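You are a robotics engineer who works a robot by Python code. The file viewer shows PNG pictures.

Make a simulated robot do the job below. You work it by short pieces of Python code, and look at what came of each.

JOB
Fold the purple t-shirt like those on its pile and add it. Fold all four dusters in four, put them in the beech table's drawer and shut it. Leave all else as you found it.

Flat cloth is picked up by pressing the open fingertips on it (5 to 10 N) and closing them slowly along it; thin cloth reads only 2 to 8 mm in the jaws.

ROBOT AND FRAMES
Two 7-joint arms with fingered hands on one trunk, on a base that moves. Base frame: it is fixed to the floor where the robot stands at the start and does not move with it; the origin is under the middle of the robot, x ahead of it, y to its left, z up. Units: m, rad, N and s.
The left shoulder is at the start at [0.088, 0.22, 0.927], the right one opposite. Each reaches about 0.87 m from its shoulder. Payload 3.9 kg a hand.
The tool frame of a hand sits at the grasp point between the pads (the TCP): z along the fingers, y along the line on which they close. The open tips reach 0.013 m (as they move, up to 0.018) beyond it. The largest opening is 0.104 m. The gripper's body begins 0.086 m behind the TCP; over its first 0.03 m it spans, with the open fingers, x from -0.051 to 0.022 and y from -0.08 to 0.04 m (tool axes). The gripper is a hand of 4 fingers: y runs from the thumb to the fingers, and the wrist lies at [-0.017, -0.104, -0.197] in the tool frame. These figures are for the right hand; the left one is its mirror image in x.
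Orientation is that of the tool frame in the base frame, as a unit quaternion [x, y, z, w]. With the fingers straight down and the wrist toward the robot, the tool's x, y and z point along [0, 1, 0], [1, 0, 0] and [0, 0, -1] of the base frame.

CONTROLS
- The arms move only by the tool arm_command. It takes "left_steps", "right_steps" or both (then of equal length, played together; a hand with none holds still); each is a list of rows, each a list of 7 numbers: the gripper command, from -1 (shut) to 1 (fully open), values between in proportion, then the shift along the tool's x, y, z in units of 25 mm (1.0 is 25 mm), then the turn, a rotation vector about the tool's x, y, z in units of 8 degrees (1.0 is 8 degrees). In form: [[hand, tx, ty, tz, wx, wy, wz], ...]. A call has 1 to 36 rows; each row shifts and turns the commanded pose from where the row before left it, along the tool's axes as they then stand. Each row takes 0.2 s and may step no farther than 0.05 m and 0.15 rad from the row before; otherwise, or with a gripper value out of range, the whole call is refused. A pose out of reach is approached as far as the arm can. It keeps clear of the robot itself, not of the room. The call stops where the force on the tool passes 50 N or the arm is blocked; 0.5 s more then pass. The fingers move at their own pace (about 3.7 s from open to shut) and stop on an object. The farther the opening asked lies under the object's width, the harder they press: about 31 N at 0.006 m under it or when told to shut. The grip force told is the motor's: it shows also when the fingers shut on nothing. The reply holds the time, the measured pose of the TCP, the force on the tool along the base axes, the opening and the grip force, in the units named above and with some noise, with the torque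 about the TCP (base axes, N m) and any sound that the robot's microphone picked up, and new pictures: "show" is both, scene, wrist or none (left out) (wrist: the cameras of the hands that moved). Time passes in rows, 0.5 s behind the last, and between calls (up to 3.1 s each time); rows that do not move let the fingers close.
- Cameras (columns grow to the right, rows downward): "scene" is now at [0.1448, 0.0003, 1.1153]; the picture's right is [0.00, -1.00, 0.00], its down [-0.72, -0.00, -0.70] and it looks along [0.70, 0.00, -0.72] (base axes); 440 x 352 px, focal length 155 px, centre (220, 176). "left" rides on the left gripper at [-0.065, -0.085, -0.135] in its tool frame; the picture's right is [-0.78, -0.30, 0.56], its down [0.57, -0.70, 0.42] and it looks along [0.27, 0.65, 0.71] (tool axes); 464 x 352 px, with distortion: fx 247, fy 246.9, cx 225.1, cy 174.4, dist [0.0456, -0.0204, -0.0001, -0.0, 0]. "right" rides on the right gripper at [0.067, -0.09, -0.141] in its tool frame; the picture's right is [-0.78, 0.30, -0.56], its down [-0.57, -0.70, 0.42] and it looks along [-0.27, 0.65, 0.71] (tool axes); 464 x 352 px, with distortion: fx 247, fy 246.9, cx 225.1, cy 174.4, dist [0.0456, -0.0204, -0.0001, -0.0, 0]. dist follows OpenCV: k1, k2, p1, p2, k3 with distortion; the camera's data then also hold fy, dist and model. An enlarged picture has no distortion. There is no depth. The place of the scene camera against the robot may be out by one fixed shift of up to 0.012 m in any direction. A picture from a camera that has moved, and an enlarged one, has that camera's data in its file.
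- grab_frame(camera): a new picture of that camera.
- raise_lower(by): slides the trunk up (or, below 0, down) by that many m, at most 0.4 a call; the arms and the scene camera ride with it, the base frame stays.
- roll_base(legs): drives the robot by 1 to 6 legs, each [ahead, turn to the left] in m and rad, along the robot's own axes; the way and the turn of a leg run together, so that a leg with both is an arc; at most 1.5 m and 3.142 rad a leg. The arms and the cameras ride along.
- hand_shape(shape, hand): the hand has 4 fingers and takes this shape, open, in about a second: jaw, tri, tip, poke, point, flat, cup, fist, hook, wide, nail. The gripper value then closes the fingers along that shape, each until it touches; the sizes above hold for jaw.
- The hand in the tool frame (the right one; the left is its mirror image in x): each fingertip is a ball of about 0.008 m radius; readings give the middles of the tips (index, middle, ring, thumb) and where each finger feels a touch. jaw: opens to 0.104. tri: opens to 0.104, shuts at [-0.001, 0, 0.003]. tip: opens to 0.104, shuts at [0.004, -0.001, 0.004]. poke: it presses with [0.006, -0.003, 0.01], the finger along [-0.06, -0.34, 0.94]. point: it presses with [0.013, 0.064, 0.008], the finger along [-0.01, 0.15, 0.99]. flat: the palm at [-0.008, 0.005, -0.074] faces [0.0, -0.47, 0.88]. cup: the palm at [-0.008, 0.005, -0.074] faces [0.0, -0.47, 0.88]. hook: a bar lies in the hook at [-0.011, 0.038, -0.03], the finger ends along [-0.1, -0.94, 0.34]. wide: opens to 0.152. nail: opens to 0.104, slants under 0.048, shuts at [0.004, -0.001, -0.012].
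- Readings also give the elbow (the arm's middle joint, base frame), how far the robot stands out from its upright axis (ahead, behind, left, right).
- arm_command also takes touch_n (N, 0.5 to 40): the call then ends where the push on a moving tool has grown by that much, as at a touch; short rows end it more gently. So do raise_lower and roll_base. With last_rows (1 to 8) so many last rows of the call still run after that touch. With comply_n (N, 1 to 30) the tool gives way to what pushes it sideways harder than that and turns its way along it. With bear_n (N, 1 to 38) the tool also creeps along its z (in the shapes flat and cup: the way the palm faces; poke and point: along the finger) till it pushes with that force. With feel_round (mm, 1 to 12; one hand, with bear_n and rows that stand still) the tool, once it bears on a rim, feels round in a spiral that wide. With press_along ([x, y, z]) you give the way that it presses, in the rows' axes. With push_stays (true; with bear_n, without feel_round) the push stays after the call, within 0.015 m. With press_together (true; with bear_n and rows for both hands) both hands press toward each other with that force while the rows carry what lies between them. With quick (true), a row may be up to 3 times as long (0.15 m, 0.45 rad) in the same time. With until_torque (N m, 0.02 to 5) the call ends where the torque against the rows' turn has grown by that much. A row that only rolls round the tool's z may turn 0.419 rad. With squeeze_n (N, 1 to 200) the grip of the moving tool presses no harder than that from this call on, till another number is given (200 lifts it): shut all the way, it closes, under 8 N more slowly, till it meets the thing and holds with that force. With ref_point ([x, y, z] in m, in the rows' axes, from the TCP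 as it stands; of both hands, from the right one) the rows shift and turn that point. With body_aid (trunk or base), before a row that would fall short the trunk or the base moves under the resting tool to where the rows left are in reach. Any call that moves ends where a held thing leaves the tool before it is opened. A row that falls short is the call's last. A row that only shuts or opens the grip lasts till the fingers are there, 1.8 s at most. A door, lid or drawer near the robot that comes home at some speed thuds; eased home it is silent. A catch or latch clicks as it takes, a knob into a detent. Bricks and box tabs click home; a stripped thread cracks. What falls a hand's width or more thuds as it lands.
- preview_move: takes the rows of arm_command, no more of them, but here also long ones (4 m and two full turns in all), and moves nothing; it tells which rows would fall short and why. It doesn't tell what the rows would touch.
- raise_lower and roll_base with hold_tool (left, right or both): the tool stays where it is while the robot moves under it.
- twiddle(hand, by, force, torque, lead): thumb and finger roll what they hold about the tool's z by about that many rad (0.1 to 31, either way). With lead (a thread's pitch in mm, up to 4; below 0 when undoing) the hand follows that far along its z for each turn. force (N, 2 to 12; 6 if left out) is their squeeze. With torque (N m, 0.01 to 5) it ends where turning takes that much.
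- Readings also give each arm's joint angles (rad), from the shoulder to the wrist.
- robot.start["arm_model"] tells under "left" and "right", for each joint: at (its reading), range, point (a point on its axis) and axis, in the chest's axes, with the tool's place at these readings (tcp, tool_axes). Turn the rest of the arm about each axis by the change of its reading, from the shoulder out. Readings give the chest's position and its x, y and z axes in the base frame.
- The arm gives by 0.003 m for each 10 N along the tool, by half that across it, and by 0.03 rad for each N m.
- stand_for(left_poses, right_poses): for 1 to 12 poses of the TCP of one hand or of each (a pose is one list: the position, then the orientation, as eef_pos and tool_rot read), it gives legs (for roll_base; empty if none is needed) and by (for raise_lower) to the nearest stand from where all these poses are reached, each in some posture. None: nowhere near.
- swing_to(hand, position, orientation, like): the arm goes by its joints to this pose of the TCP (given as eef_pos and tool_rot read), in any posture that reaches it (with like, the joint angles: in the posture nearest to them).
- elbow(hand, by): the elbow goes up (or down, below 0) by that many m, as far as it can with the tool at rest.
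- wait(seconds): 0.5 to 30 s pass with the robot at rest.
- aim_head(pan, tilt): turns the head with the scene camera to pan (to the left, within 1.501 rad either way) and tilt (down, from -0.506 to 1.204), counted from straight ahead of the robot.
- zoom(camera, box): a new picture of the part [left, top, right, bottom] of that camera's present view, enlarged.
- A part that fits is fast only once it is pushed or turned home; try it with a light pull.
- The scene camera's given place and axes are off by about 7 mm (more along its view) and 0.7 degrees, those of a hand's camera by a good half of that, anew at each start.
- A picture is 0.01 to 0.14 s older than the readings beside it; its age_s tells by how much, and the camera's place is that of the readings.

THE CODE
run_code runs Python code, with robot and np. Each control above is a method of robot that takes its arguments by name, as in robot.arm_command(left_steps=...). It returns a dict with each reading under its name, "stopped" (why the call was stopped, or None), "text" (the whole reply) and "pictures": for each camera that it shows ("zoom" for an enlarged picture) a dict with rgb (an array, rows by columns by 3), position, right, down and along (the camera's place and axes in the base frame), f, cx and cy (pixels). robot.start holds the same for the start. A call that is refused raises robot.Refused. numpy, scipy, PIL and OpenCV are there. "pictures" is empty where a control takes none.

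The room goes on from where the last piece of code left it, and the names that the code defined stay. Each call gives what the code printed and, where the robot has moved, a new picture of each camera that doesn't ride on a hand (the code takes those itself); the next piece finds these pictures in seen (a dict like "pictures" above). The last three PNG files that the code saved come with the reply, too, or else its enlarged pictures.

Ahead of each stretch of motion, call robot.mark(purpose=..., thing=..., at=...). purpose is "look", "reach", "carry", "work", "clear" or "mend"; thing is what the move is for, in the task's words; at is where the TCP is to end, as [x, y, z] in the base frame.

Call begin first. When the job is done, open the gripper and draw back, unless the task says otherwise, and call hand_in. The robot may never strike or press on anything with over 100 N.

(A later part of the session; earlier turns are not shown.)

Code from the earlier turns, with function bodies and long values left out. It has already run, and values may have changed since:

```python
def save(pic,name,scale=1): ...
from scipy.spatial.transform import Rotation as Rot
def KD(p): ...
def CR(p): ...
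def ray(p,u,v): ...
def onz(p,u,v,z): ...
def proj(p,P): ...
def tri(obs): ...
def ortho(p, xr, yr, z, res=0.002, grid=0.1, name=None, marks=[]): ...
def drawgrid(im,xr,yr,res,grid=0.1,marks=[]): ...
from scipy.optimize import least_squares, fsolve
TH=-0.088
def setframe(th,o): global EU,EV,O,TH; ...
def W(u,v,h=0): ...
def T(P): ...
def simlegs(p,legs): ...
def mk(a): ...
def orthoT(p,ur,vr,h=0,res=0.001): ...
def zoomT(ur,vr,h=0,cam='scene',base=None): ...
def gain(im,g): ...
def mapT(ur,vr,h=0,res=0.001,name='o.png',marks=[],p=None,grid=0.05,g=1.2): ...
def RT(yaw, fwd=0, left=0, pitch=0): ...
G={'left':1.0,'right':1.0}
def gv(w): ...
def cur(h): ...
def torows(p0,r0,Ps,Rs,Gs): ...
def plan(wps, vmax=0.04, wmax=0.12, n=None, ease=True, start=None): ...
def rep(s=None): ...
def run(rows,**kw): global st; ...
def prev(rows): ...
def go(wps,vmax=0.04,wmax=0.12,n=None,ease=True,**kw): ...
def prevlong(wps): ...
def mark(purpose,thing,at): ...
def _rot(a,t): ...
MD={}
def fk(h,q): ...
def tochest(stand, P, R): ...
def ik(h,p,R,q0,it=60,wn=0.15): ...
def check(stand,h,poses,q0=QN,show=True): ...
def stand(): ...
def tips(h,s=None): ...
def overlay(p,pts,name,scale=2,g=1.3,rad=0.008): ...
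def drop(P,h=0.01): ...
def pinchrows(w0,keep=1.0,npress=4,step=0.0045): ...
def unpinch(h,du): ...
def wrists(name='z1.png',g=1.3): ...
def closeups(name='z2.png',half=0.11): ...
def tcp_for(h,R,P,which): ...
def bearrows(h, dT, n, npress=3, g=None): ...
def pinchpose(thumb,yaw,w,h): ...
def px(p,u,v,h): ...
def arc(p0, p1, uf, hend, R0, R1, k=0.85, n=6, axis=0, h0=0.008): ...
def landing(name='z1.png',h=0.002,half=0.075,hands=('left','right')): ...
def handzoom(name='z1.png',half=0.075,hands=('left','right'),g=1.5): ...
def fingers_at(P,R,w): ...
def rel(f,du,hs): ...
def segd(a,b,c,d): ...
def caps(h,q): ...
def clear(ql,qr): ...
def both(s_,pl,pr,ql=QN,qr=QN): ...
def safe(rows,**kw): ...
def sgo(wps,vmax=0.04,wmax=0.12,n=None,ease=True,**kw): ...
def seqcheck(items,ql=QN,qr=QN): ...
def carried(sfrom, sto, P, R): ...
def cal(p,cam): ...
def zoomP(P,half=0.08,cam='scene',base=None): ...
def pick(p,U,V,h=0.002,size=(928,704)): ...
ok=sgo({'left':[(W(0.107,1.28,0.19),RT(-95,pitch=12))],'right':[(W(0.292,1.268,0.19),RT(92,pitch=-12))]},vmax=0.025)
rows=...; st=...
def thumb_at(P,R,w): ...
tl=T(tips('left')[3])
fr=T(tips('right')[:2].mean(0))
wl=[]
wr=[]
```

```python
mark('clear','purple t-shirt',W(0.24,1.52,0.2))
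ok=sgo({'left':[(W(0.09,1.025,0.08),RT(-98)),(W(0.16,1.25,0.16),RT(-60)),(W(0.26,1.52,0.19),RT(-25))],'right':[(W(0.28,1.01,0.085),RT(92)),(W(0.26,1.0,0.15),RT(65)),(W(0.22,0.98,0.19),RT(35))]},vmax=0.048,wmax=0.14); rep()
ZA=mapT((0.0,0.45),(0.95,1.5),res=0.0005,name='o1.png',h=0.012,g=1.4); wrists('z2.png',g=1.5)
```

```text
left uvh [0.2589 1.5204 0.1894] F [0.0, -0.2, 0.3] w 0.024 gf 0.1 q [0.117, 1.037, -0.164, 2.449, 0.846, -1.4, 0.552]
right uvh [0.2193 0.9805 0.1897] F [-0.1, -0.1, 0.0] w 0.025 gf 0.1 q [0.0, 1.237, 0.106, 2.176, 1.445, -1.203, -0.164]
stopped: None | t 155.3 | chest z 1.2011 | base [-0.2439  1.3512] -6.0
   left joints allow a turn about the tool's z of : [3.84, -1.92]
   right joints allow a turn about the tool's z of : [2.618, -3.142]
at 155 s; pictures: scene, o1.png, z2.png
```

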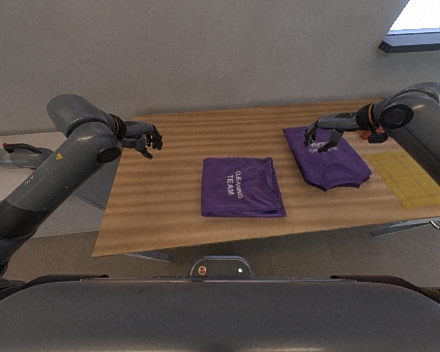

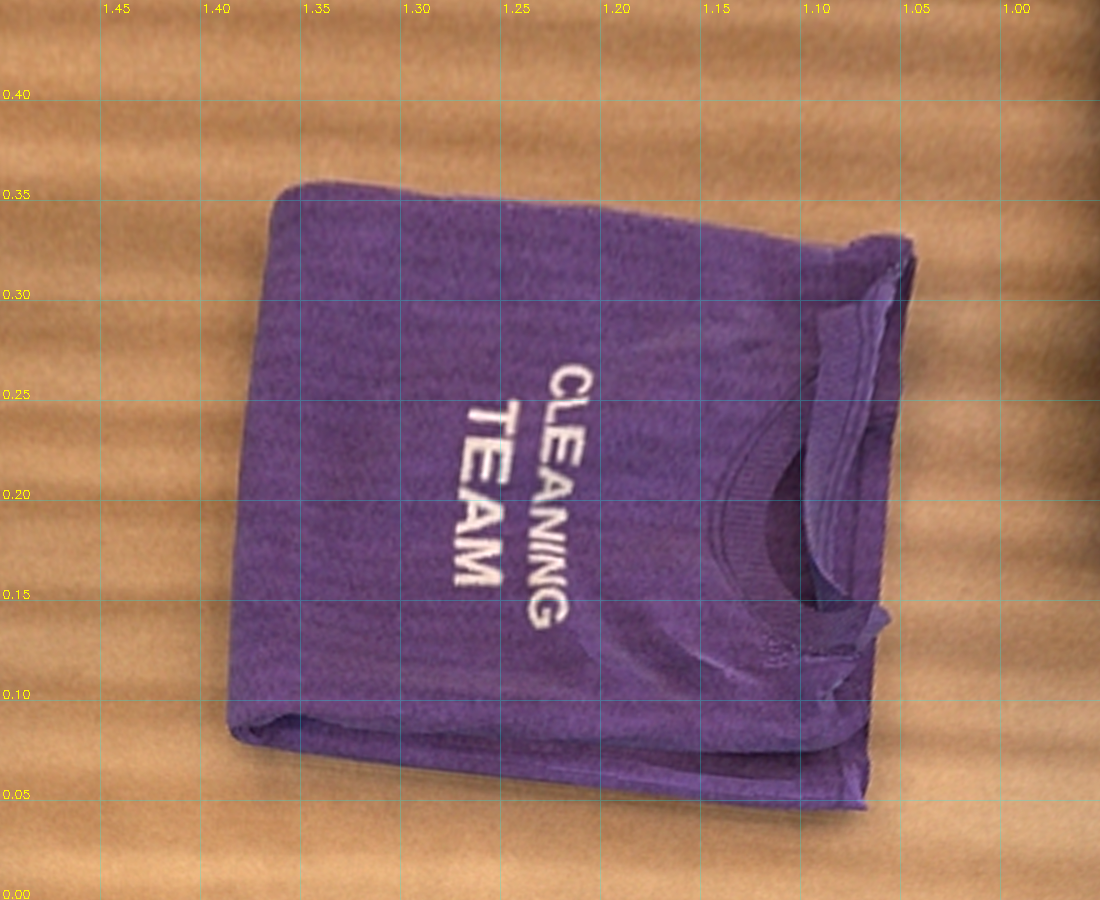

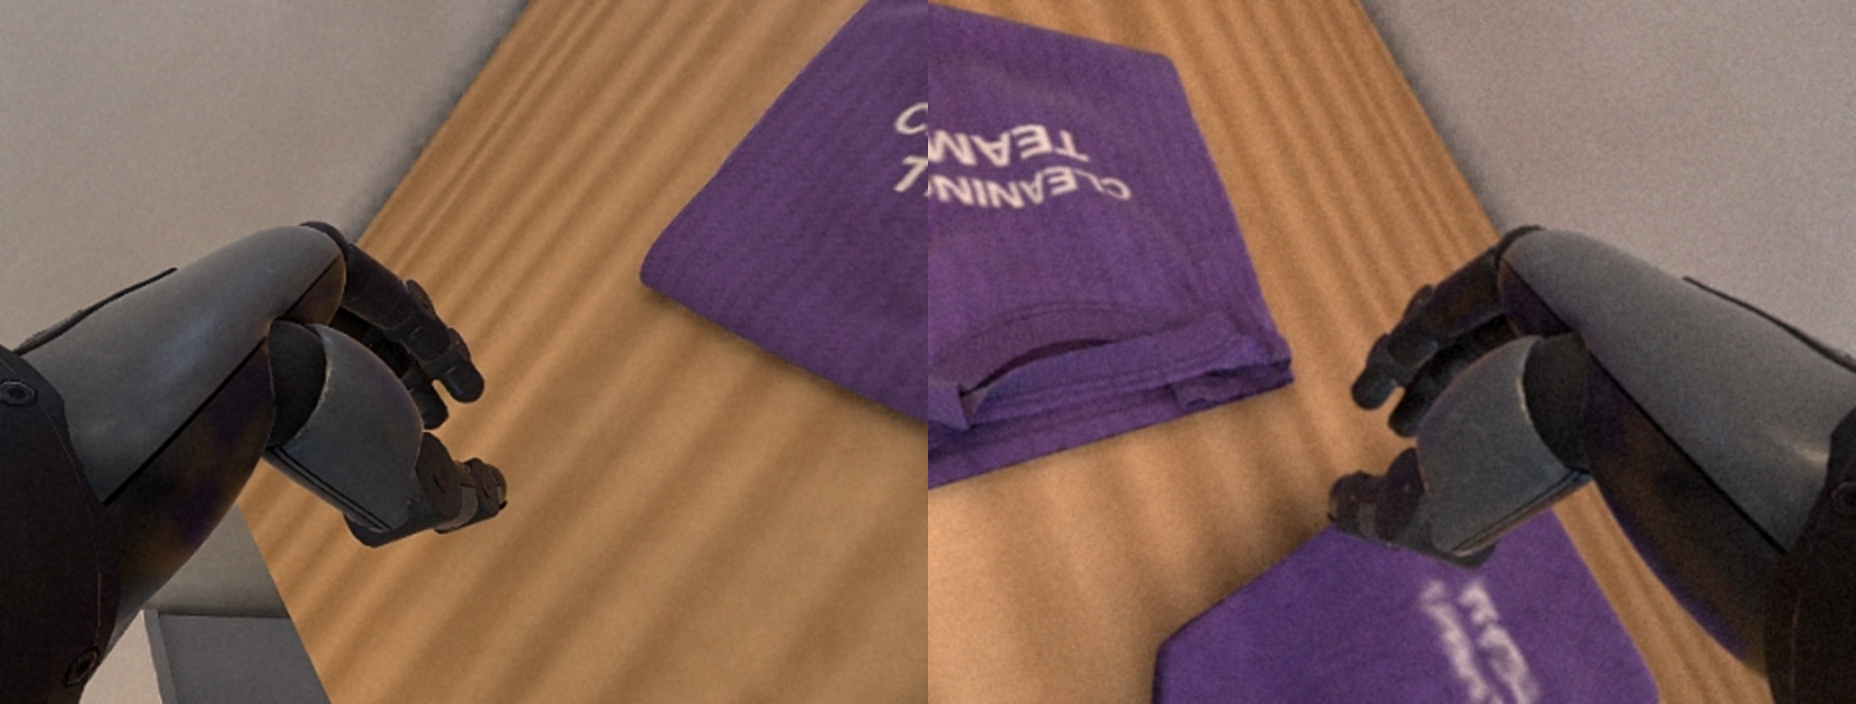

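```python
C0=np.array([0.202,1.217]); ang0=-95.4; C1=np.array([0.105,1.125]); ang1=-180.0
def pk(f,al,lat):
    # point of the package: al toward the neck, lat to the left of that direction
    a=np.radians(ang0+(ang1-ang0)*f); c=C0+(C1-C0)*f; e=np.array([np.cos(a),np.sin(a)]); n=np.array([-e[1],e[0]])
    return c+al*e+lat*n
def presspose(f,h=0.024):
    d=(ang1-ang0)*f
    return (W(*pk(f,-0.06,-0.075),h),RT(0+d)),(W(*pk(f,0.065,0.075),h),RT(60+d))
for z_ in (1.2,1.16):
    A=(-0.45,1.06,0,z_); B=(-0.29,0.95,-25,z_+0.05); print(z_)
    seqcheck([('p%.2f'%f,A,*presspose(f)) for f in (0,0.33,0.66,1)]+[
     ('pre',A,(W(-0.11,1.215,0.0),RT(-20,pitch=-58)),(W(-0.11,1.035,0.0),RT(20,pitch=-58))),
     ('grip',A,(W(-0.035,1.215,0.005),RT(-20,pitch=-58)),(W(-0.035,1.035,0.005),RT(20,pitch=-58))),
     ('lift',A,(W(0.12,1.215,0.25),RT(-20,pitch=-35)),(W(0.12,1.035,0.25),RT(20,pitch=-35))),
     ('hang',A,(W(0.22,1.15,0.42),RT(-20,pitch=-25)),(W(0.22,0.97,0.42),RT(20,pitch=-25))),
     ('over',B,(W(0.48,0.89,0.38),RT(-20,pitch=-25)),(W(0.48,0.71,0.38),RT(20,pitch=-25))),
     ('mid',B,(W(0.33,0.89,0.25),RT(-20,pitch=-40)),(W(0.33,0.71,0.25),RT(20,pitch=-40))),
     ('down',B,(W(0.19,0.89,0.07),RT(-20,pitch=-55)),(W(0.19,0.71,0.07),RT(20,pitch=-55))),
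     ('out',B,(W(0.11,0.91,0.07),RT(-20,pitch=-55)),(W(0.11,0.69,0.07),RT(20,pitch=-55)))])
print([T(x[0]) for f in (0,1) for x in presspose(f)])
```

```text
1.2
p0.00    err 0.020 mg 0.61 0.13 arm 0.109 tor 0.158 [ 0.39  0.94 -0.77  1.9   0.41 -1.07  0.98] [ 1.36 -0.11 -1.05  0.16  1.65 -0.8  -0.77]
p0.33    err 0.000 mg 0.66 0.19 arm 0.120 tor 0.208 [ 0.51  1.08 -0.85  1.85  0.85 -0.79  0.41] [ 1.66  0.45 -2.19  1.09 -1.16  0.25 -2.81]
p0.66    err 0.228 mg 0.85 0.01 arm 0.077 tor 0.085 [ 0.7   1.01 -0.9   1.66  1.41 -0.82 -0.38] [ 2.42 -0.23 -2.56  1.63 -1.02 -0.11 -1.44]
p1.00    err 0.000 mg 0.86 0.51 arm 0.120 tor 0.192 [ 0.83  0.76 -0.84  1.35  1.63 -1.14 -1.  ] [ 1.82  0.42 -2.06  1.69 -2.    1.12 -0.87]
pre      err 0.105 mg 0.34 0.01 arm 0.092 tor -0.024 [-0.59  0.93 -0.79  2.17  0.98  0.78 -0.74] [ 1.5  -0.39 -2.56  1.88 -2.81  2.   -0.09]
grip     err 0.075 mg 0.38 0.01 arm 0.082 tor 0.019 [-0.39  0.91 -0.76  2.13  1.21  0.68 -0.81] [ 1.62 -0.36 -2.56  1.84 -2.85  2.   -0.07]
lift     err 0.083 mg 0.01 0.06 arm 0.115 tor 0.180 [ 2.33  1.39 -2.44  2.34  2.85  0.66 -0.98] [ 1.78  1.17 -1.69  2.22 -2.8   0.92 -1.37]
hang     err 0.139 mg 0.01 0.47 arm 0.033 tor 0.162 [ 2.85  0.62 -2.56  1.89  2.8   0.09  0.21] [ 1.86  1.27 -1.52  1.61 -1.68  0.68 -2.54]
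over     err 0.389 mg 0.01 0.01 arm -0.012 tor 0.141 [ 2.83  0.55 -2.56  2.09  2.85  0.39  0.11] [ 1.62  0.18 -1.18  0.15 -0.94  0.7  -2.99]
mid      err 0.115 mg 0.01 0.47 arm 0.110 tor 0.198 [ 1.32  1.46 -1.5   2.34  2.85  1.2  -1.31] [ 1.19  0.9  -1.23  1.55 -2.4   0.13 -2.42]
down     err 0.000 mg 0.33 0.09 arm 0.118 tor 0.045 [ 0.04  0.89 -1.07  2.18  1.9   1.26 -1.37] [ 0.33  0.8  -0.88  1.56 -2.58 -0.4  -2.91]
out      err 0.000 mg 0.24 0.09 arm 0.158 tor -0.012 [-0.32  0.8  -1.01  2.27  1.59  1.18 -1.4 ] [ 0.12  0.97 -0.81  1.75 -2.6  -0.47 -2.91]
1.16
p0.00    err 0.002 mg 0.53 0.33 arm 0.119 tor 0.172 [ 0.44  1.01 -0.75  1.98  0.5  -1.13  0.99] [ 1.37  0.01 -1.04  0.36  1.57 -0.86 -0.62]
p0.33    err 0.383 mg 0.59 0.01 arm 0.163 tor 0.230 [ 0.54  1.13 -0.81  1.92  0.91 -0.85  0.41] [ 1.63  0.75 -2.12  1.72  0.34 -0.62 -2.99]
p0.66    err 0.198 mg 0.79 0.01 arm 0.063 tor 0.112 [ 0.71  1.06 -0.85  1.73  1.43 -0.89 -0.34] [ 2.44 -0.02 -2.56  1.74 -0.59 -0.09 -2.06]
p1.00    err 0.000 mg 0.82 0.36 arm 0.120 tor 0.170 [ 0.86  0.81 -0.82  1.43  1.66 -1.18 -0.93] [ 2.08  0.36 -2.21  1.74 -1.77  0.96 -0.85]
pre      err 0.091 mg 0.22 0.01 arm 0.116 tor -0.013 [-0.8   0.79 -0.6   2.29  0.78  0.59 -0.63] [ 1.68 -0.39 -2.56  1.99 -2.63  2.    0.04]
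grip     err 0.049 mg 0.27 0.01 arm 0.098 tor 0.019 [-0.62  0.68 -0.52  2.24  0.92  0.39 -0.68] [ 1.79 -0.39 -2.56  1.95 -2.73  2.    0.03]
lift     err 0.000 mg 0.14 0.21 arm 0.109 tor 0.105 [ 0.21  0.31 -0.15  2.38  0.3  -1.22  0.17] [ 1.84  1.22 -1.65  2.21 -2.66  0.88 -1.47]
hang     err 0.000 mg 0.58 0.38 arm 0.100 tor 0.233 [ 1.09  0.68 -0.39  1.84  0.72 -1.43  0.56] [ 1.87  1.26 -1.44  1.55 -1.62  0.76 -2.62]
over     err 0.246 mg 0.74 0.01 arm 0.131 tor 0.187 [ 0.86  0.95 -0.45  1.77  0.53 -1.24  0.78] [ 1.71  0.2  -1.56  0.14 -0.55  0.73 -2.99]
mid      err 0.000 mg 0.25 0.06 arm 0.113 tor 0.158 [ 0.17  0.83 -0.5   2.26 -0.31 -1.08  1.13] [ 1.93  0.82 -2.25  1.53 -1.19 -0.45 -2.95]
down     err 0.083 mg 0.58 0.01 arm 0.100 tor 0.028 [-0.22  0.74 -0.83  1.94 -1.53 -0.99  2.  ] [ 1.59  0.58 -2.56  1.62 -1.04 -1.39 -2.99]
out      err 0.096 mg 0.48 0.01 arm 0.161 tor -0.025 [-0.28  0.84 -1.03  2.04 -1.61 -1.21  2.02] [ 0.85  1.19 -1.74  1.8  -1.75 -0.87 -2.99]
[array([0.133 , 1.2838, 0.024 ]), array([0.2706, 1.1452, 0.024 ]), array([0.165, 1.2  , 0.024]), array([0.04 , 1.05 , 0.024])]
at 155 s; pictures: none, as the robot has not moved
```

```python
def ik(h,p,R,q0,it=70,wn=0.06):
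    m=MD[h]; q=np.array(q0,float); q[3]=max(q[3],0.9); lo,hi=m['rng'][:,0].copy(),m['rng'][:,1].copy(); mid=(lo+hi)/2; half=(hi-lo)/2; lo[3]=0.3
    for k in range(it):
        pp,RR,pts,axs=fk(h,q); e=np.r_[p-pp,0.25*Rot.from_matrix(R@RR.T).as_rotvec()]
        J=np.vstack([np.cross(axs,pp-pts).T,0.25*axs.T]); Ji=J.T@np.linalg.inv(J@J.T+6e-4*np.eye(6))
        x=(q-mid)/half; nz=-wn*x**7; nz[2]+=0.06*(-0.55-q[2])
        dq=Ji@e+(np.eye(7)-np.linalg.pinv(J)@J)@(nz*(k<it-12))
        dq*=min(1,0.15/(np.abs(dq).max()+1e-9)); q=np.clip(q+dq,lo+0.01,hi-0.01)
    pp,RR,pts,axs=fk(h,q); err=np.linalg.norm(np.r_[p-pp,0.25*Rot.from_matrix(R@RR.T).as_rotvec()])
    return q,err,pts
def presspose(f,h=0.024):
    d=(ang1-ang0)*f
    return (W(*pk(f,-0.06,-0.075),h),RT(0+d)),(W(*pk(f,0.06,0.068),h),RT(52+d))
for z_ in (1.2,1.16):
    A=(-0.44,1.09,0,z_); B=(-0.30,0.93,-25,z_); print(z_)
    seqcheck([('p%.2f'%f,A,*presspose(f)) for f in (0,0.33,0.66,1)]+[
     ('pre',A,(W(-0.09,1.215,0.0),RT(-20,pitch=-45)),(W(-0.09,1.035,0.0),RT(20,pitch=-45))),
     ('grip',A,(W(-0.03,1.215,0.005),RT(-20,pitch=-45)),(W(-0.03,1.035,0.005),RT(20,pitch=-45))),
     ('lift',A,(W(0.12,1.215,0.25),RT(-20,pitch=-30)),(W(0.12,1.035,0.25),RT(20,pitch=-30))),
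     ('hang',A,(W(0.22,1.2,0.42),RT(-20,pitch=-25)),(W(0.22,1.02,0.42),RT(20,pitch=-25))),
     ('over',B,(W(0.46,0.89,0.38),RT(-20,pitch=-25)),(W(0.46,0.71,0.38),RT(20,pitch=-25))),
     ('mid',B,(W(0.33,0.89,0.25),RT(-20,pitch=-35)),(W(0.33,0.71,0.25),RT(20,pitch=-35))),
     ('down',B,(W(0.19,0.89,0.07),RT(-20,pitch=-45)),(W(0.19,0.71,0.07),RT(20,pitch=-45))),
     ('out',B,(W(0.12,0.91,0.07),RT(-20,pitch=-45)),(W(0.12,0.69,0.07),RT(20,pitch=-45)))])
```

```text
1.2
p0.00    err 0.000 mg 0.60 0.47 arm 0.098 tor 0.152 [ 0.3   0.75 -0.66  1.91  0.29 -1.19  0.88] [ 1.01  0.06 -0.66  0.78  0.87 -0.93 -0.32]
p0.33    err 0.000 mg 0.64 0.55 arm 0.098 tor 0.093 [ 0.34  0.82 -0.61  1.87  0.7  -1.    0.29] [ 0.56  0.15 -0.62  1.43  0.23 -1.16  0.37]
p0.66    err 0.000 mg 0.82 0.46 arm 0.098 tor 0.029 [ 0.5   0.77 -0.6   1.69  1.13 -1.05 -0.37] [ 0.28  0.06 -0.65  1.69 -0.24 -1.41  0.81]
p1.00    err 0.000 mg 0.72 0.28 arm 0.098 tor -0.031 [ 0.7   0.59 -0.61  1.4   1.37 -1.28 -0.93] [ 0.08 -0.12 -0.71  1.74 -0.66 -1.65  1.17]
pre      err 0.000 mg 0.24 0.54 arm 0.115 tor -0.012 [-0.87  0.41 -0.53  2.27  0.54  0.14 -0.58] [-0.44  0.75 -0.82  1.98 -1.89 -0.57  2.2 ]
grip     err 0.000 mg 0.31 0.60 arm 0.115 tor 0.004 [-0.72  0.29 -0.47  2.21  0.49 -0.02 -0.51] [-0.36  0.64 -0.72  1.92 -1.83 -0.42  2.15]
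lift     err 0.000 mg 0.17 0.20 arm 0.105 tor 0.053 [ 0.17  0.14 -0.24  2.34  0.15 -1.29  0.09] [ 0.44  0.72 -0.66  2.31  0.1  -1.15  0.84]
hang     err 0.000 mg 0.53 0.58 arm 0.100 tor 0.212 [ 0.92  0.56 -0.27  1.93  0.59 -1.47  0.44] [ 1.05  0.77 -0.53  1.93  0.7  -1.33  0.7 ]
over     err 0.000 mg 0.68 0.60 arm 0.100 tor 0.194 [ 0.81  0.97 -0.37  1.83  0.56 -1.28  0.75] [ 1.47  0.2  -0.6   0.87  1.01 -0.89 -0.02]
mid      err 0.000 mg 0.22 0.75 arm 0.109 tor 0.156 [ 0.21  0.99 -0.46  2.3  -0.08 -1.13  1.15] [ 0.7   0.38 -0.59  1.76  0.57 -0.79  0.2 ]
down     err 0.000 mg 0.43 0.55 arm 0.115 tor 0.039 [-0.36  0.68 -0.66  2.09 -1.29 -0.8   1.72] [ 0.03  0.49 -0.68  1.96  0.43 -0.23 -0.03]
out      err 0.000 mg 0.33 0.36 arm 0.155 tor -0.009 [-0.58  0.71 -0.69  2.19 -1.51 -0.82  1.82] [-0.15  0.68 -0.64  2.15  0.46 -0.15 -0.03]
1.16
p0.00    err 0.000 mg 0.52 0.52 arm 0.098 tor 0.158 [ 0.35  0.82 -0.65  2.    0.37 -1.27  0.9 ] [ 1.02  0.12 -0.66  0.91  0.87 -1.02 -0.24]
p0.33    err 0.000 mg 0.57 0.59 arm 0.098 tor 0.109 [ 0.39  0.89 -0.59  1.95  0.76 -1.06  0.33] [ 0.61  0.19 -0.63  1.52  0.29 -1.25  0.41]
p0.66    err 0.000 mg 0.75 0.48 arm 0.098 tor 0.045 [ 0.54  0.84 -0.59  1.76  1.18 -1.09 -0.31] [ 0.35  0.09 -0.66  1.77 -0.18 -1.52  0.82]
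p1.00    err 0.000 mg 0.69 0.26 arm 0.098 tor -0.038 [ 0.74  0.65 -0.61  1.48  1.42 -1.31 -0.86] [ 0.12 -0.14 -0.7   1.81 -0.66 -1.75  1.11]
pre      err 0.000 mg 0.15 0.40 arm 0.115 tor -0.029 [-0.94  0.37 -0.53  2.37  0.27  0.06 -0.37] [-0.49  0.78 -0.8   2.11 -1.78 -0.54  2.05]
grip     err 0.000 mg 0.22 0.47 arm 0.115 tor 0.000 [-0.75  0.27 -0.48  2.29  0.18 -0.07 -0.24] [-0.43  0.62 -0.68  2.04 -1.67 -0.36  1.93]
lift     err 0.000 mg 0.15 0.17 arm 0.105 tor 0.087 [ 0.29  0.24 -0.23  2.37  0.21 -1.38  0.2 ] [ 0.53  0.72 -0.61  2.34  0.2  -1.25  0.82]
hang     err 0.000 mg 0.53 0.63 arm 0.100 tor 0.229 [ 1.04  0.65 -0.3   1.89  0.7  -1.48  0.5 ] [ 1.15  0.79 -0.52  1.89  0.78 -1.37  0.69]
over     err 0.000 mg 0.70 0.60 arm 0.100 tor 0.192 [ 0.92  1.04 -0.42  1.8   0.66 -1.3   0.77] [ 1.57  0.2  -0.59  0.79  1.07 -0.93 -0.04]
mid      err 0.000 mg 0.17 0.72 arm 0.109 tor 0.172 [ 0.32  1.13 -0.45  2.34  0.06 -1.18  1.21] [ 0.78  0.42 -0.59  1.79  0.61 -0.85  0.26]
down     err 0.000 mg 0.30 0.46 arm 0.115 tor 0.043 [-0.31  0.78 -0.7   2.22 -1.15 -0.9   1.62] [ 0.05  0.51 -0.66  2.05  0.37 -0.32  0.07]
out      err 0.000 mg 0.20 0.27 arm 0.155 tor -0.009 [-0.57  0.76 -0.71  2.32 -1.4  -0.87  1.69] [-0.14  0.7  -0.61  2.24  0.38 -0.23  0.09]
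at 155 s; pictures: none, as the robot has not moved
```

```python
def drive_to(u,v,hd,back=False,r=0.08):
    p0=np.array(st['robot x, y, heading']); tgt=np.r_[W(u,v)[:2],TH+np.radians(hd)]; s=-1 if back else 1
    d=tgt[:2]-p0[:2]; a=np.arctan2(s*d[1],s*d[0]); wrap=lambda x:(x+np.pi)%(2*np.pi)-np.pi
    mk=lambda x:[[s*r,x[0]],[x[1],0.0],[s*r,x[2]]]
    x=fsolve(lambda x: simlegs(p0,mk(x))-tgt,[wrap(a-p0[2]),s*(np.linalg.norm(d)-2*r),wrap(tgt[2]-a)])
    legs=[[float(y) for y in l_] for l_ in mk(x)]; print(np.round(legs,3),[T(list(simlegs(p0,legs[:i+1])[:2]))[:2] for i in range(3)]); return legs
legs=drive_to(-0.44,1.12,0,back=True,r=0.07)
mark('reach','purple t-shirt',presspose(0)[1][0])
st=robot.roll_base(legs=legs); rep()
st=robot.raise_lower(by=float(1.165-st['chest position'][2])); rep()
ZA=mapT((-0.05,0.55),(0.6,1.45),res=0.0007,name='o1.png',h=0.012,g=1.4)
```

```text
[[-0.07   1.214]
 [-0.184  0.   ]
 [-0.07  -1.109]] [array([-0.3016,  1.3195]), array([-0.3835,  1.155 ]), array([-0.44,  1.12])]
left uvh [0.0426 1.333  0.1894] F [0.1, -0.2, 0.2] w 0.024 gf 0.0 q [0.119, 1.038, -0.164, 2.447, 0.846, -1.4, 0.55]
right uvh [0.0515 0.7916 0.1895] F [-0.3, -0.5, 0.3] w 0.025 gf 0.1 q [0.002, 1.237, 0.105, 2.176, 1.445, -1.204, -0.164]
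stopped: None | t 162.7 | chest z 1.2009 | base [-0.4387  1.115 ] -0.9
left uvh [0.0422 1.3329 0.1545] F [-0.1, -0.1, 0.3] w 0.024 gf 0.0 q [0.119, 1.035, -0.162, 2.447, 0.846, -1.401, 0.548]
right uvh [0.0515 0.7915 0.1546] F [-0.1, -0.4, 0.2] w 0.025 gf 0.0 q [0.003, 1.234, 0.106, 2.176, 1.445, -1.206, -0.164]
stopped: None | t 163.8 | chest z 1.1654 | base [-0.4386  1.115 ] -0.7
at 164 s; pictures: scene, o1.png
```

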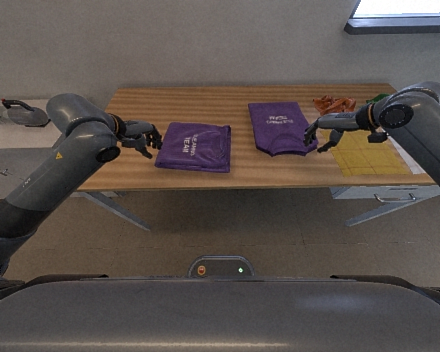

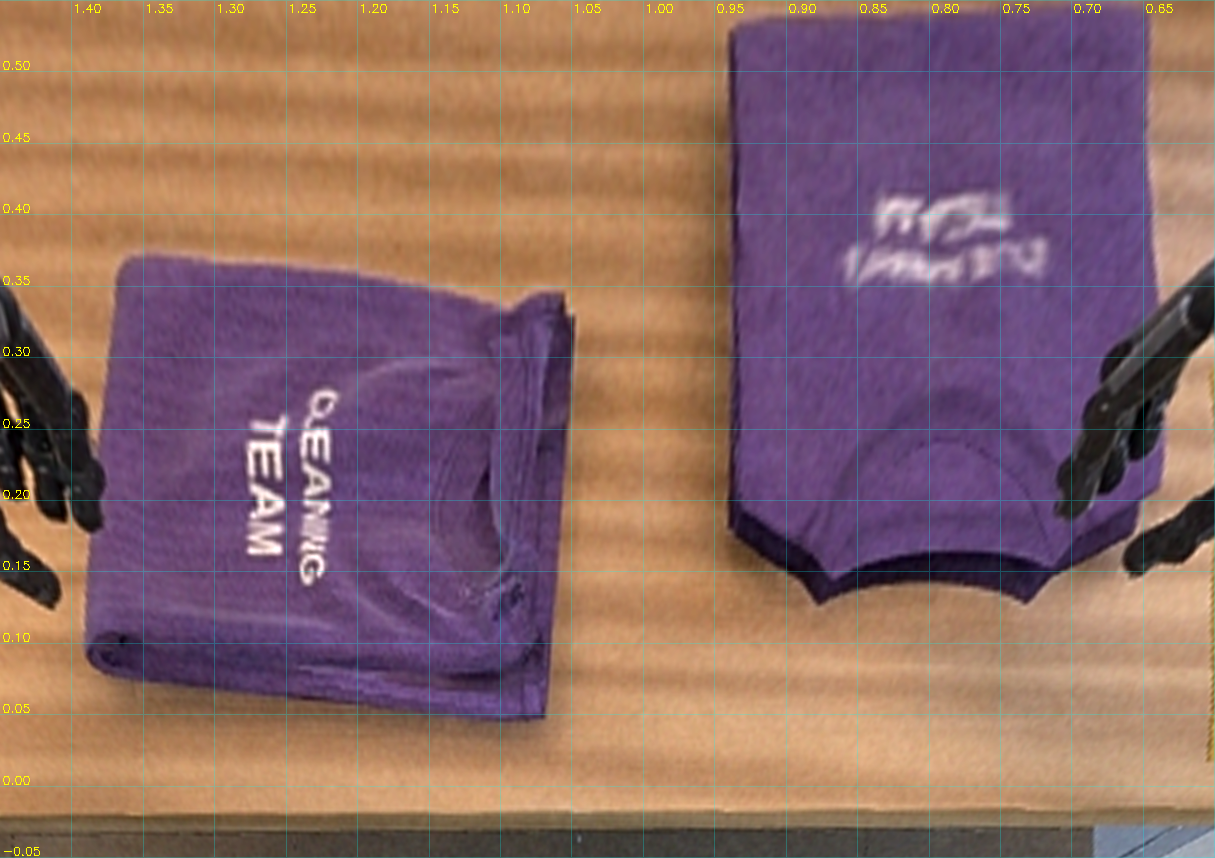

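```python
C0=np.array([0.200,1.221]); ang0=-94.5; C1=np.array([0.108,1.128]); ang1=-180.0
def presspose(f,h=0.024):
    d=(ang1-ang0)*f
    return (W(*pk(f,-0.07,-0.07),h),RT(2+d)),(W(*pk(f,0.058,0.068),h),RT(68+d*0.9))
pl,pr=presspose(0,0.032)
mark('reach','purple t-shirt',pr[0])
ok=sgo({'left':[(pl[0]+[-0.01,0,0.05],pl[1],gv(0.04)),pl],'right':[(pr[0]+[-0.02,-0.03,0.07],pr[1],gv(0.04)),pr]},vmax=0.04); rep()
fs=np.linspace(0,1,9)[1:]
wl=[presspose(f,T(cur('left')[0])[2])[0] for f in fs]; wr=[presspose(f,T(cur('right')[0])[2])[1] for f in fs]
rows=plan({'left':wl,'right':wr},vmax=0.014,wmax=0.075); rows={h:[[G[h],0,0,0,0,0,0]]*5+r_ for h,r_ in rows.items()}; print(len(rows['left'])); print(prev(rows))
closeups(half=0.14)
```

```text
left uvh [0.1361 1.2966 0.0311] F [-0.2, -0.2, 0.5] w 0.0381 gf 0.1 q [0.36, 0.784, -0.651, 1.99, 0.333, -1.309, 0.942]
right uvh [0.263  1.1583 0.0307] F [-0.8, -0.9, 1.0] w 0.0387 gf 0.0 q [1.185, 0.157, -0.792, 0.702, 1.323, -1.033, -0.691]
stopped: None | t 167.3 | chest z 1.1655 | base [-0.4386  1.115 ] -0.9
   left joints allow a turn about the tool's z of : [3.84, -1.047]
   right joints allow a turn about the tool's z of : [1.92, 0.0]
27
every row is in reach
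left fingertips at the last pose, as now bent (base frame): [[0.789, 0.824, 0.83], [0.809, 0.825, 0.83], [0.83, 0.825, 0.834], [0.797, 0.88, 0.831]]
right fingertips at the last pose, as now bent (base frame): [[0.686, 0.729, 0.829], [0.682, 0.709, 0.829], [0.676, 0.689, 0.832], [0.63, 0.733, 0.83]]
at 167 s; pictures: scene, z2.png
```

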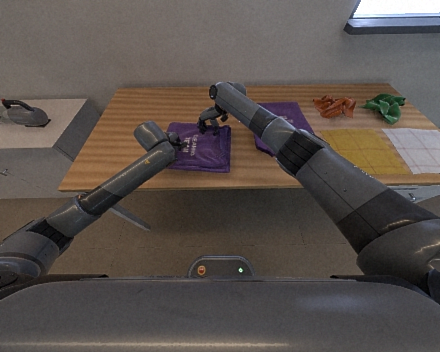

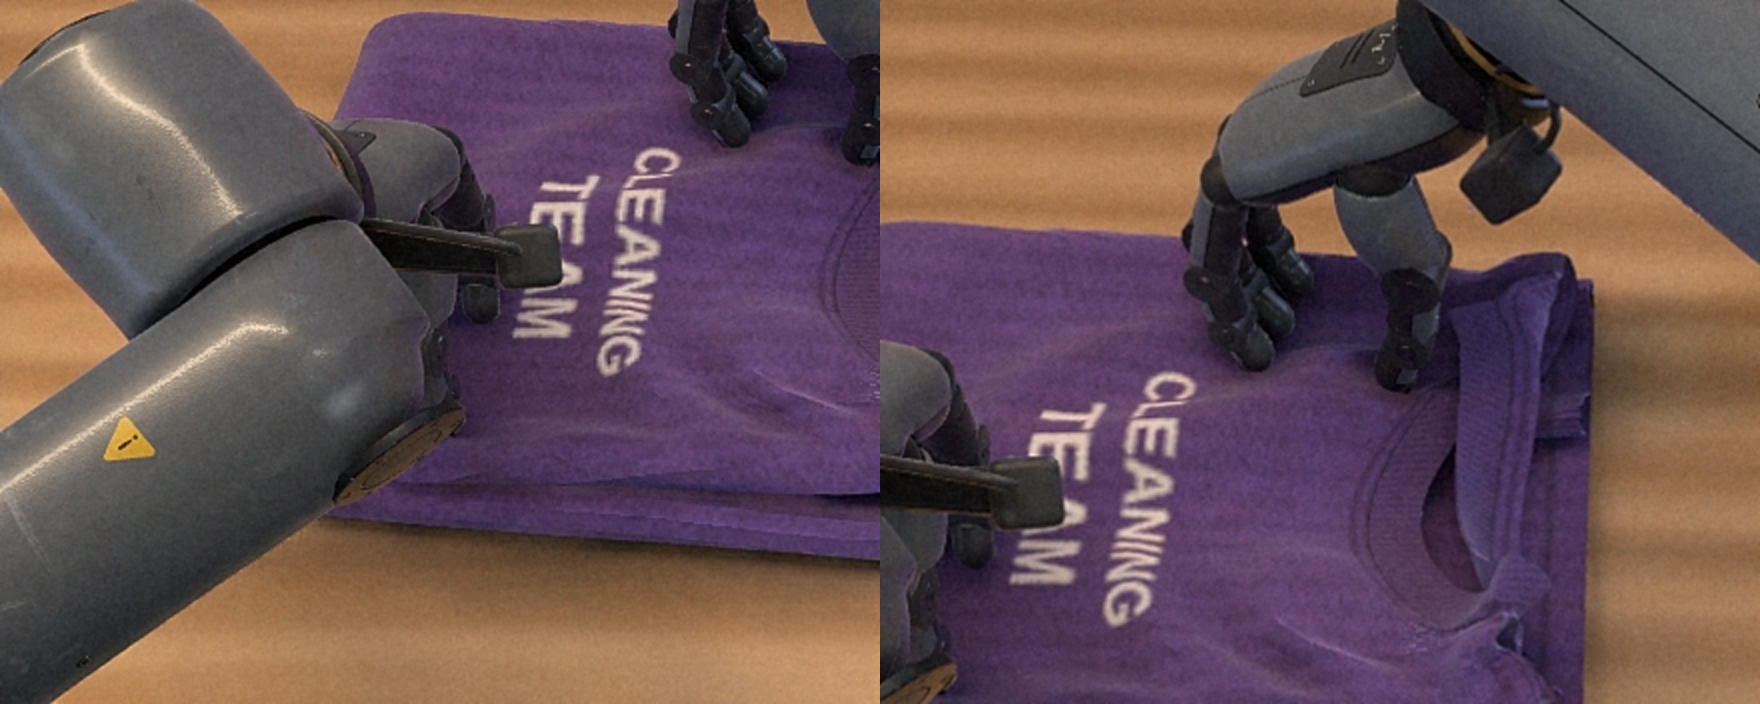

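```python
mark('carry','purple t-shirt',presspose(1)[1][0])
def slide(f0,f1,npress):
    fs=np.linspace(f0,f1,5)[1:]
    wl=[presspose(f,T(cur('left')[0])[2])[0] for f in fs]; wr=[presspose(f,T(cur('right')[0])[2])[1] for f in fs]
    rows=plan({'left':wl,'right':wr},vmax=0.014,wmax=0.075); rows={h:[[G[h],0,0,0,0,0,0]]*npress+r_ for h,r_ in rows.items()}
    return run(rows,bear_n=5)
slide(0,0.45,5); rep()
ZA=mapT((-0.1,0.5),(0.85,1.45),res=0.0007,name='o1.png',h=0.015,g=1.4); wrists('z2.png',g=1.5)
```

```text
left uvh [0.1543 1.2781 0.0218] F [-1.3, 0.4, 4.5] w 0.0282 gf 0.1 q [0.487, 0.899, -0.681, 1.866, 0.873, -0.99, 0.211]
right uvh [0.1681 1.092  0.0233] F [2.3, 1.1, 4.3] w 0.0406 gf 0.2 q [0.654, 0.508, -0.822, 1.689, 0.579, -1.11, 0.414]
stopped: None | t 171.0 | chest z 1.1657 | base [-0.4386  1.115 ] -0.7
   left joints allow a turn about the tool's z of : [3.142, -2.269]
   right joints allow a turn about the tool's z of : [2.094, -1.745]
at 171 s; pictures: scene, o1.png, z2.png
```

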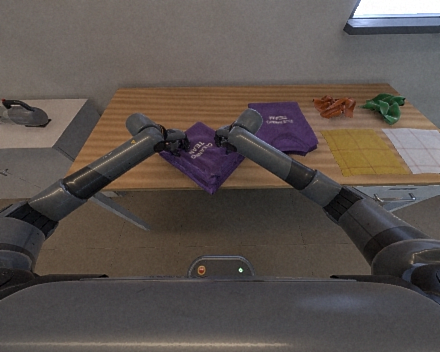

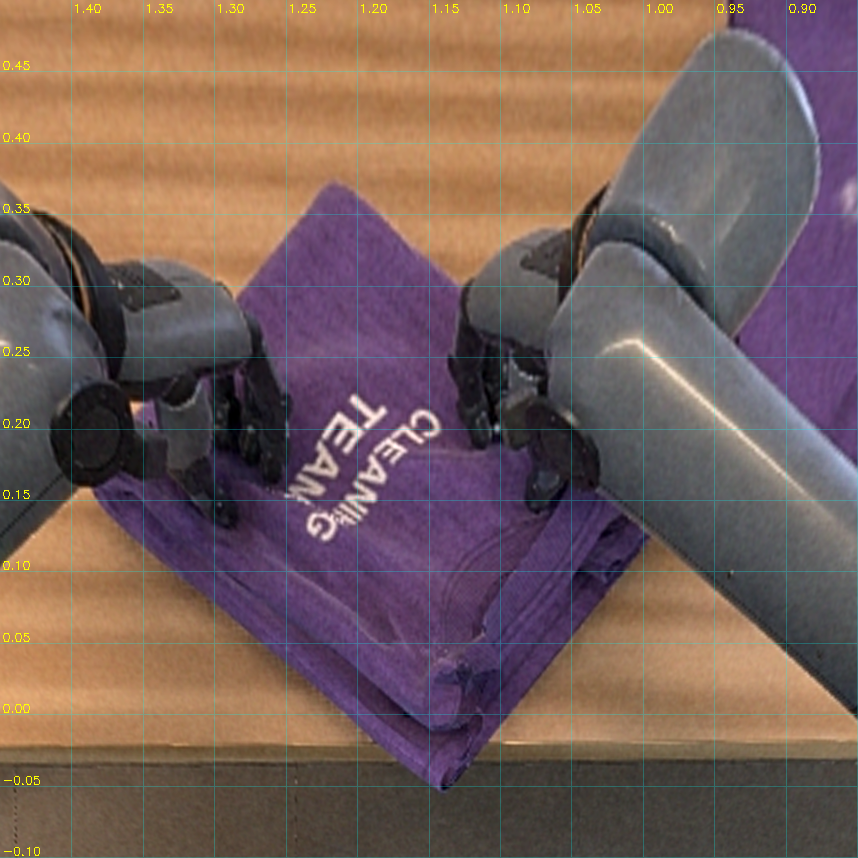

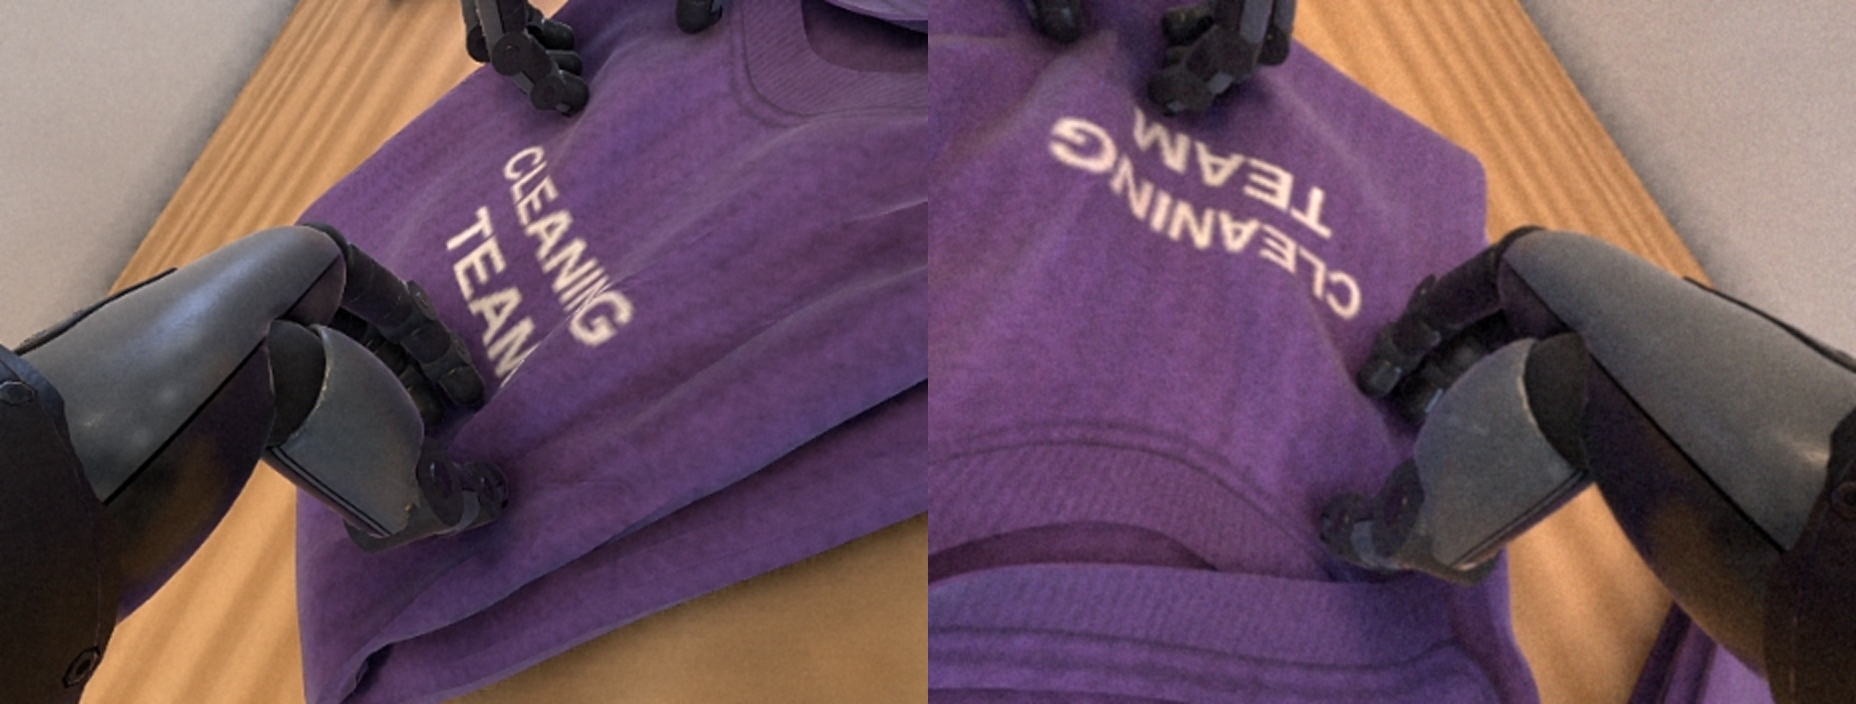

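```python
slide(0.45,1.0,0); rep()
ZA=mapT((-0.15,0.45),(0.85,1.45),res=0.0007,name='o1.png',h=0.01,g=1.4); wrists('z2.png',g=1.5)
```

```text
left uvh [0.1775 1.1977 0.0215] F [-1.0, 1.1, 5.0] w 0.0221 gf 0.3 q [0.838, 0.667, -0.764, 1.41, 1.496, -1.192, -0.829]
right uvh [0.0509 1.0596 0.0224] F [2.5, 0.0, 4.3] w 0.0406 gf 0.1 q [0.33, 0.429, -0.885, 2.047, -0.063, -1.625, 1.155]
stopped: None | t 174.6 | chest z 1.1657 | base [-0.4386  1.115 ] -0.7
   left joints allow a turn about the tool's z of : [0.873, -2.094]
   right joints allow a turn about the tool's z of : [0.698, -4.538]
at 178 s; pictures: scene, o1.png, z2.png
```

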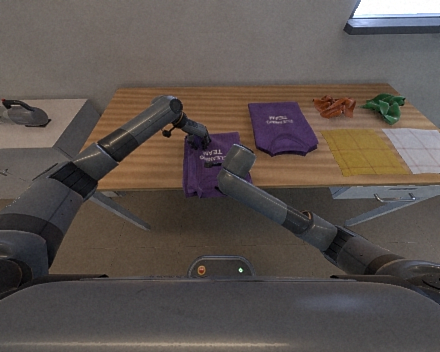

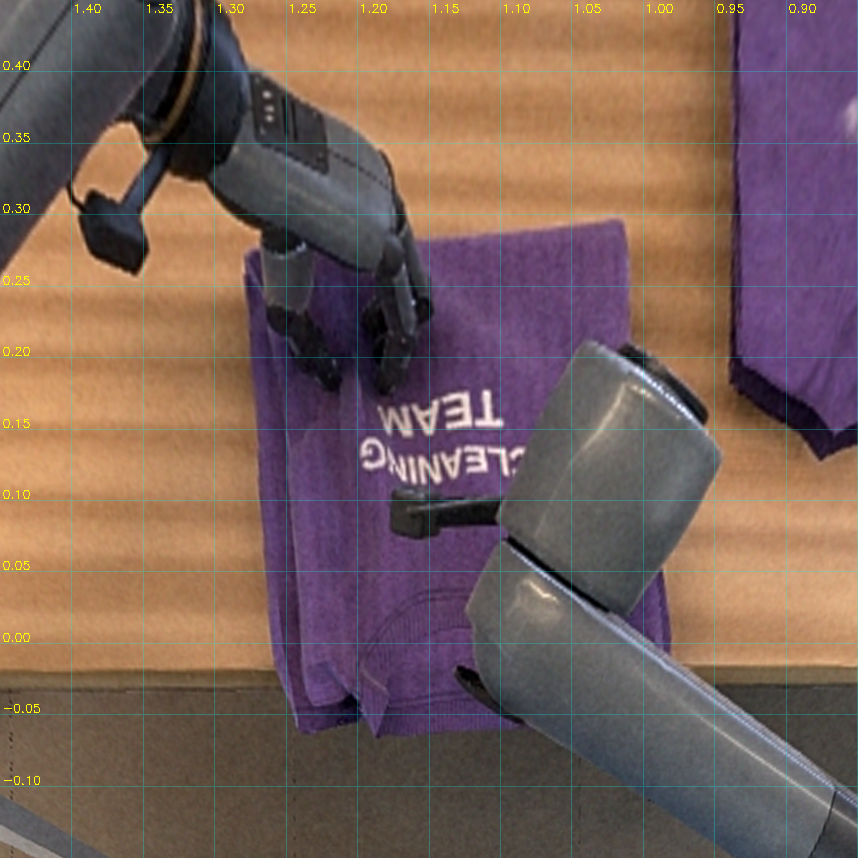

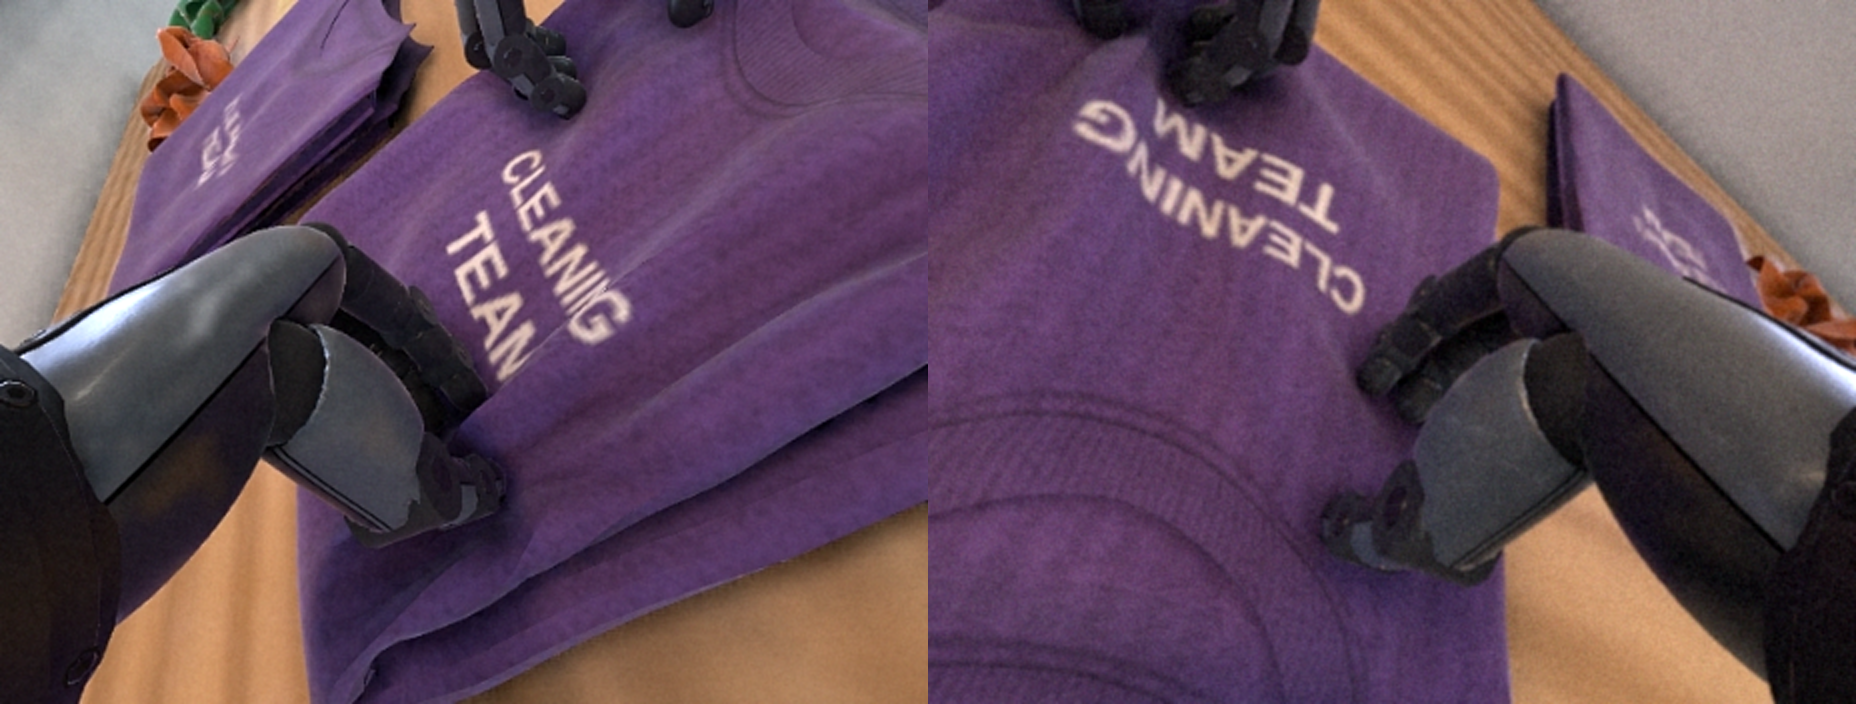

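```python
rows=[[gv(w),0,-0.003/0.025,0,0,0,0] for w in (0.04,0.044,0.048,0.048)]
run({'left':rows},bear_n=3)
pl=T(cur('left')[0]); pr=T(cur('right')[0])
mark('reach','purple t-shirt',W(-0.11,1.12,0.0))
wl=[(W(pl[0],pl[1],0.06),None),(W(0.03,1.25,0.10),RT(-45,pitch=-20),gv(0.06)),(W(-0.105,1.245,0.055),RT(-30,pitch=-40),gv(0.07))]
wr=[(W(pr[0],pr[1],0.06),None),(W(-0.02,1.02,0.09),RT(15,pitch=-15),gv(0.06)),(W(-0.105,0.995,0.055),RT(30,pitch=-40),gv(0.07))]
ok=sgo({'left':wl,'right':wr},vmax=0.035); rep()
ZA=mapT((-0.15,0.4),(0.9,1.4),res=0.0006,name='o1.png',h=0.005,g=1.4); wrists('z2.png',g=1.5)
```

```text
NOT RUN: right hand would fall short: row 9, 10, 11, 12, 13, 14 (row 9: the arm would meet the robot's body; short by 0.003 m and 0.017 rad; another posture of the arm reaches the last pose; with body_aid the robot looks for a place from which the rows are in reach)

left uvh [0.1771 1.209  0.0215] F [-0.2, -1.2, 3.7] w 0.0534 gf 8.4 q [0.824, 0.688, -0.752, 1.421, 1.506, -1.199, -0.845]
right uvh [0.0509 1.0592 0.0224] F [2.0, 0.2, 4.8] w 0.0397 gf 0.1 q [0.33, 0.429, -0.885, 2.047, -0.063, -1.625, 1.155]
stopped: None | t 181.9 | chest z 1.1656 | base [-0.4386  1.115 ] -0.9
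   left joints allow a turn about the tool's z of : [1.047, -2.793]
at 184 s; pictures: scene, o1.png, z2.png
```

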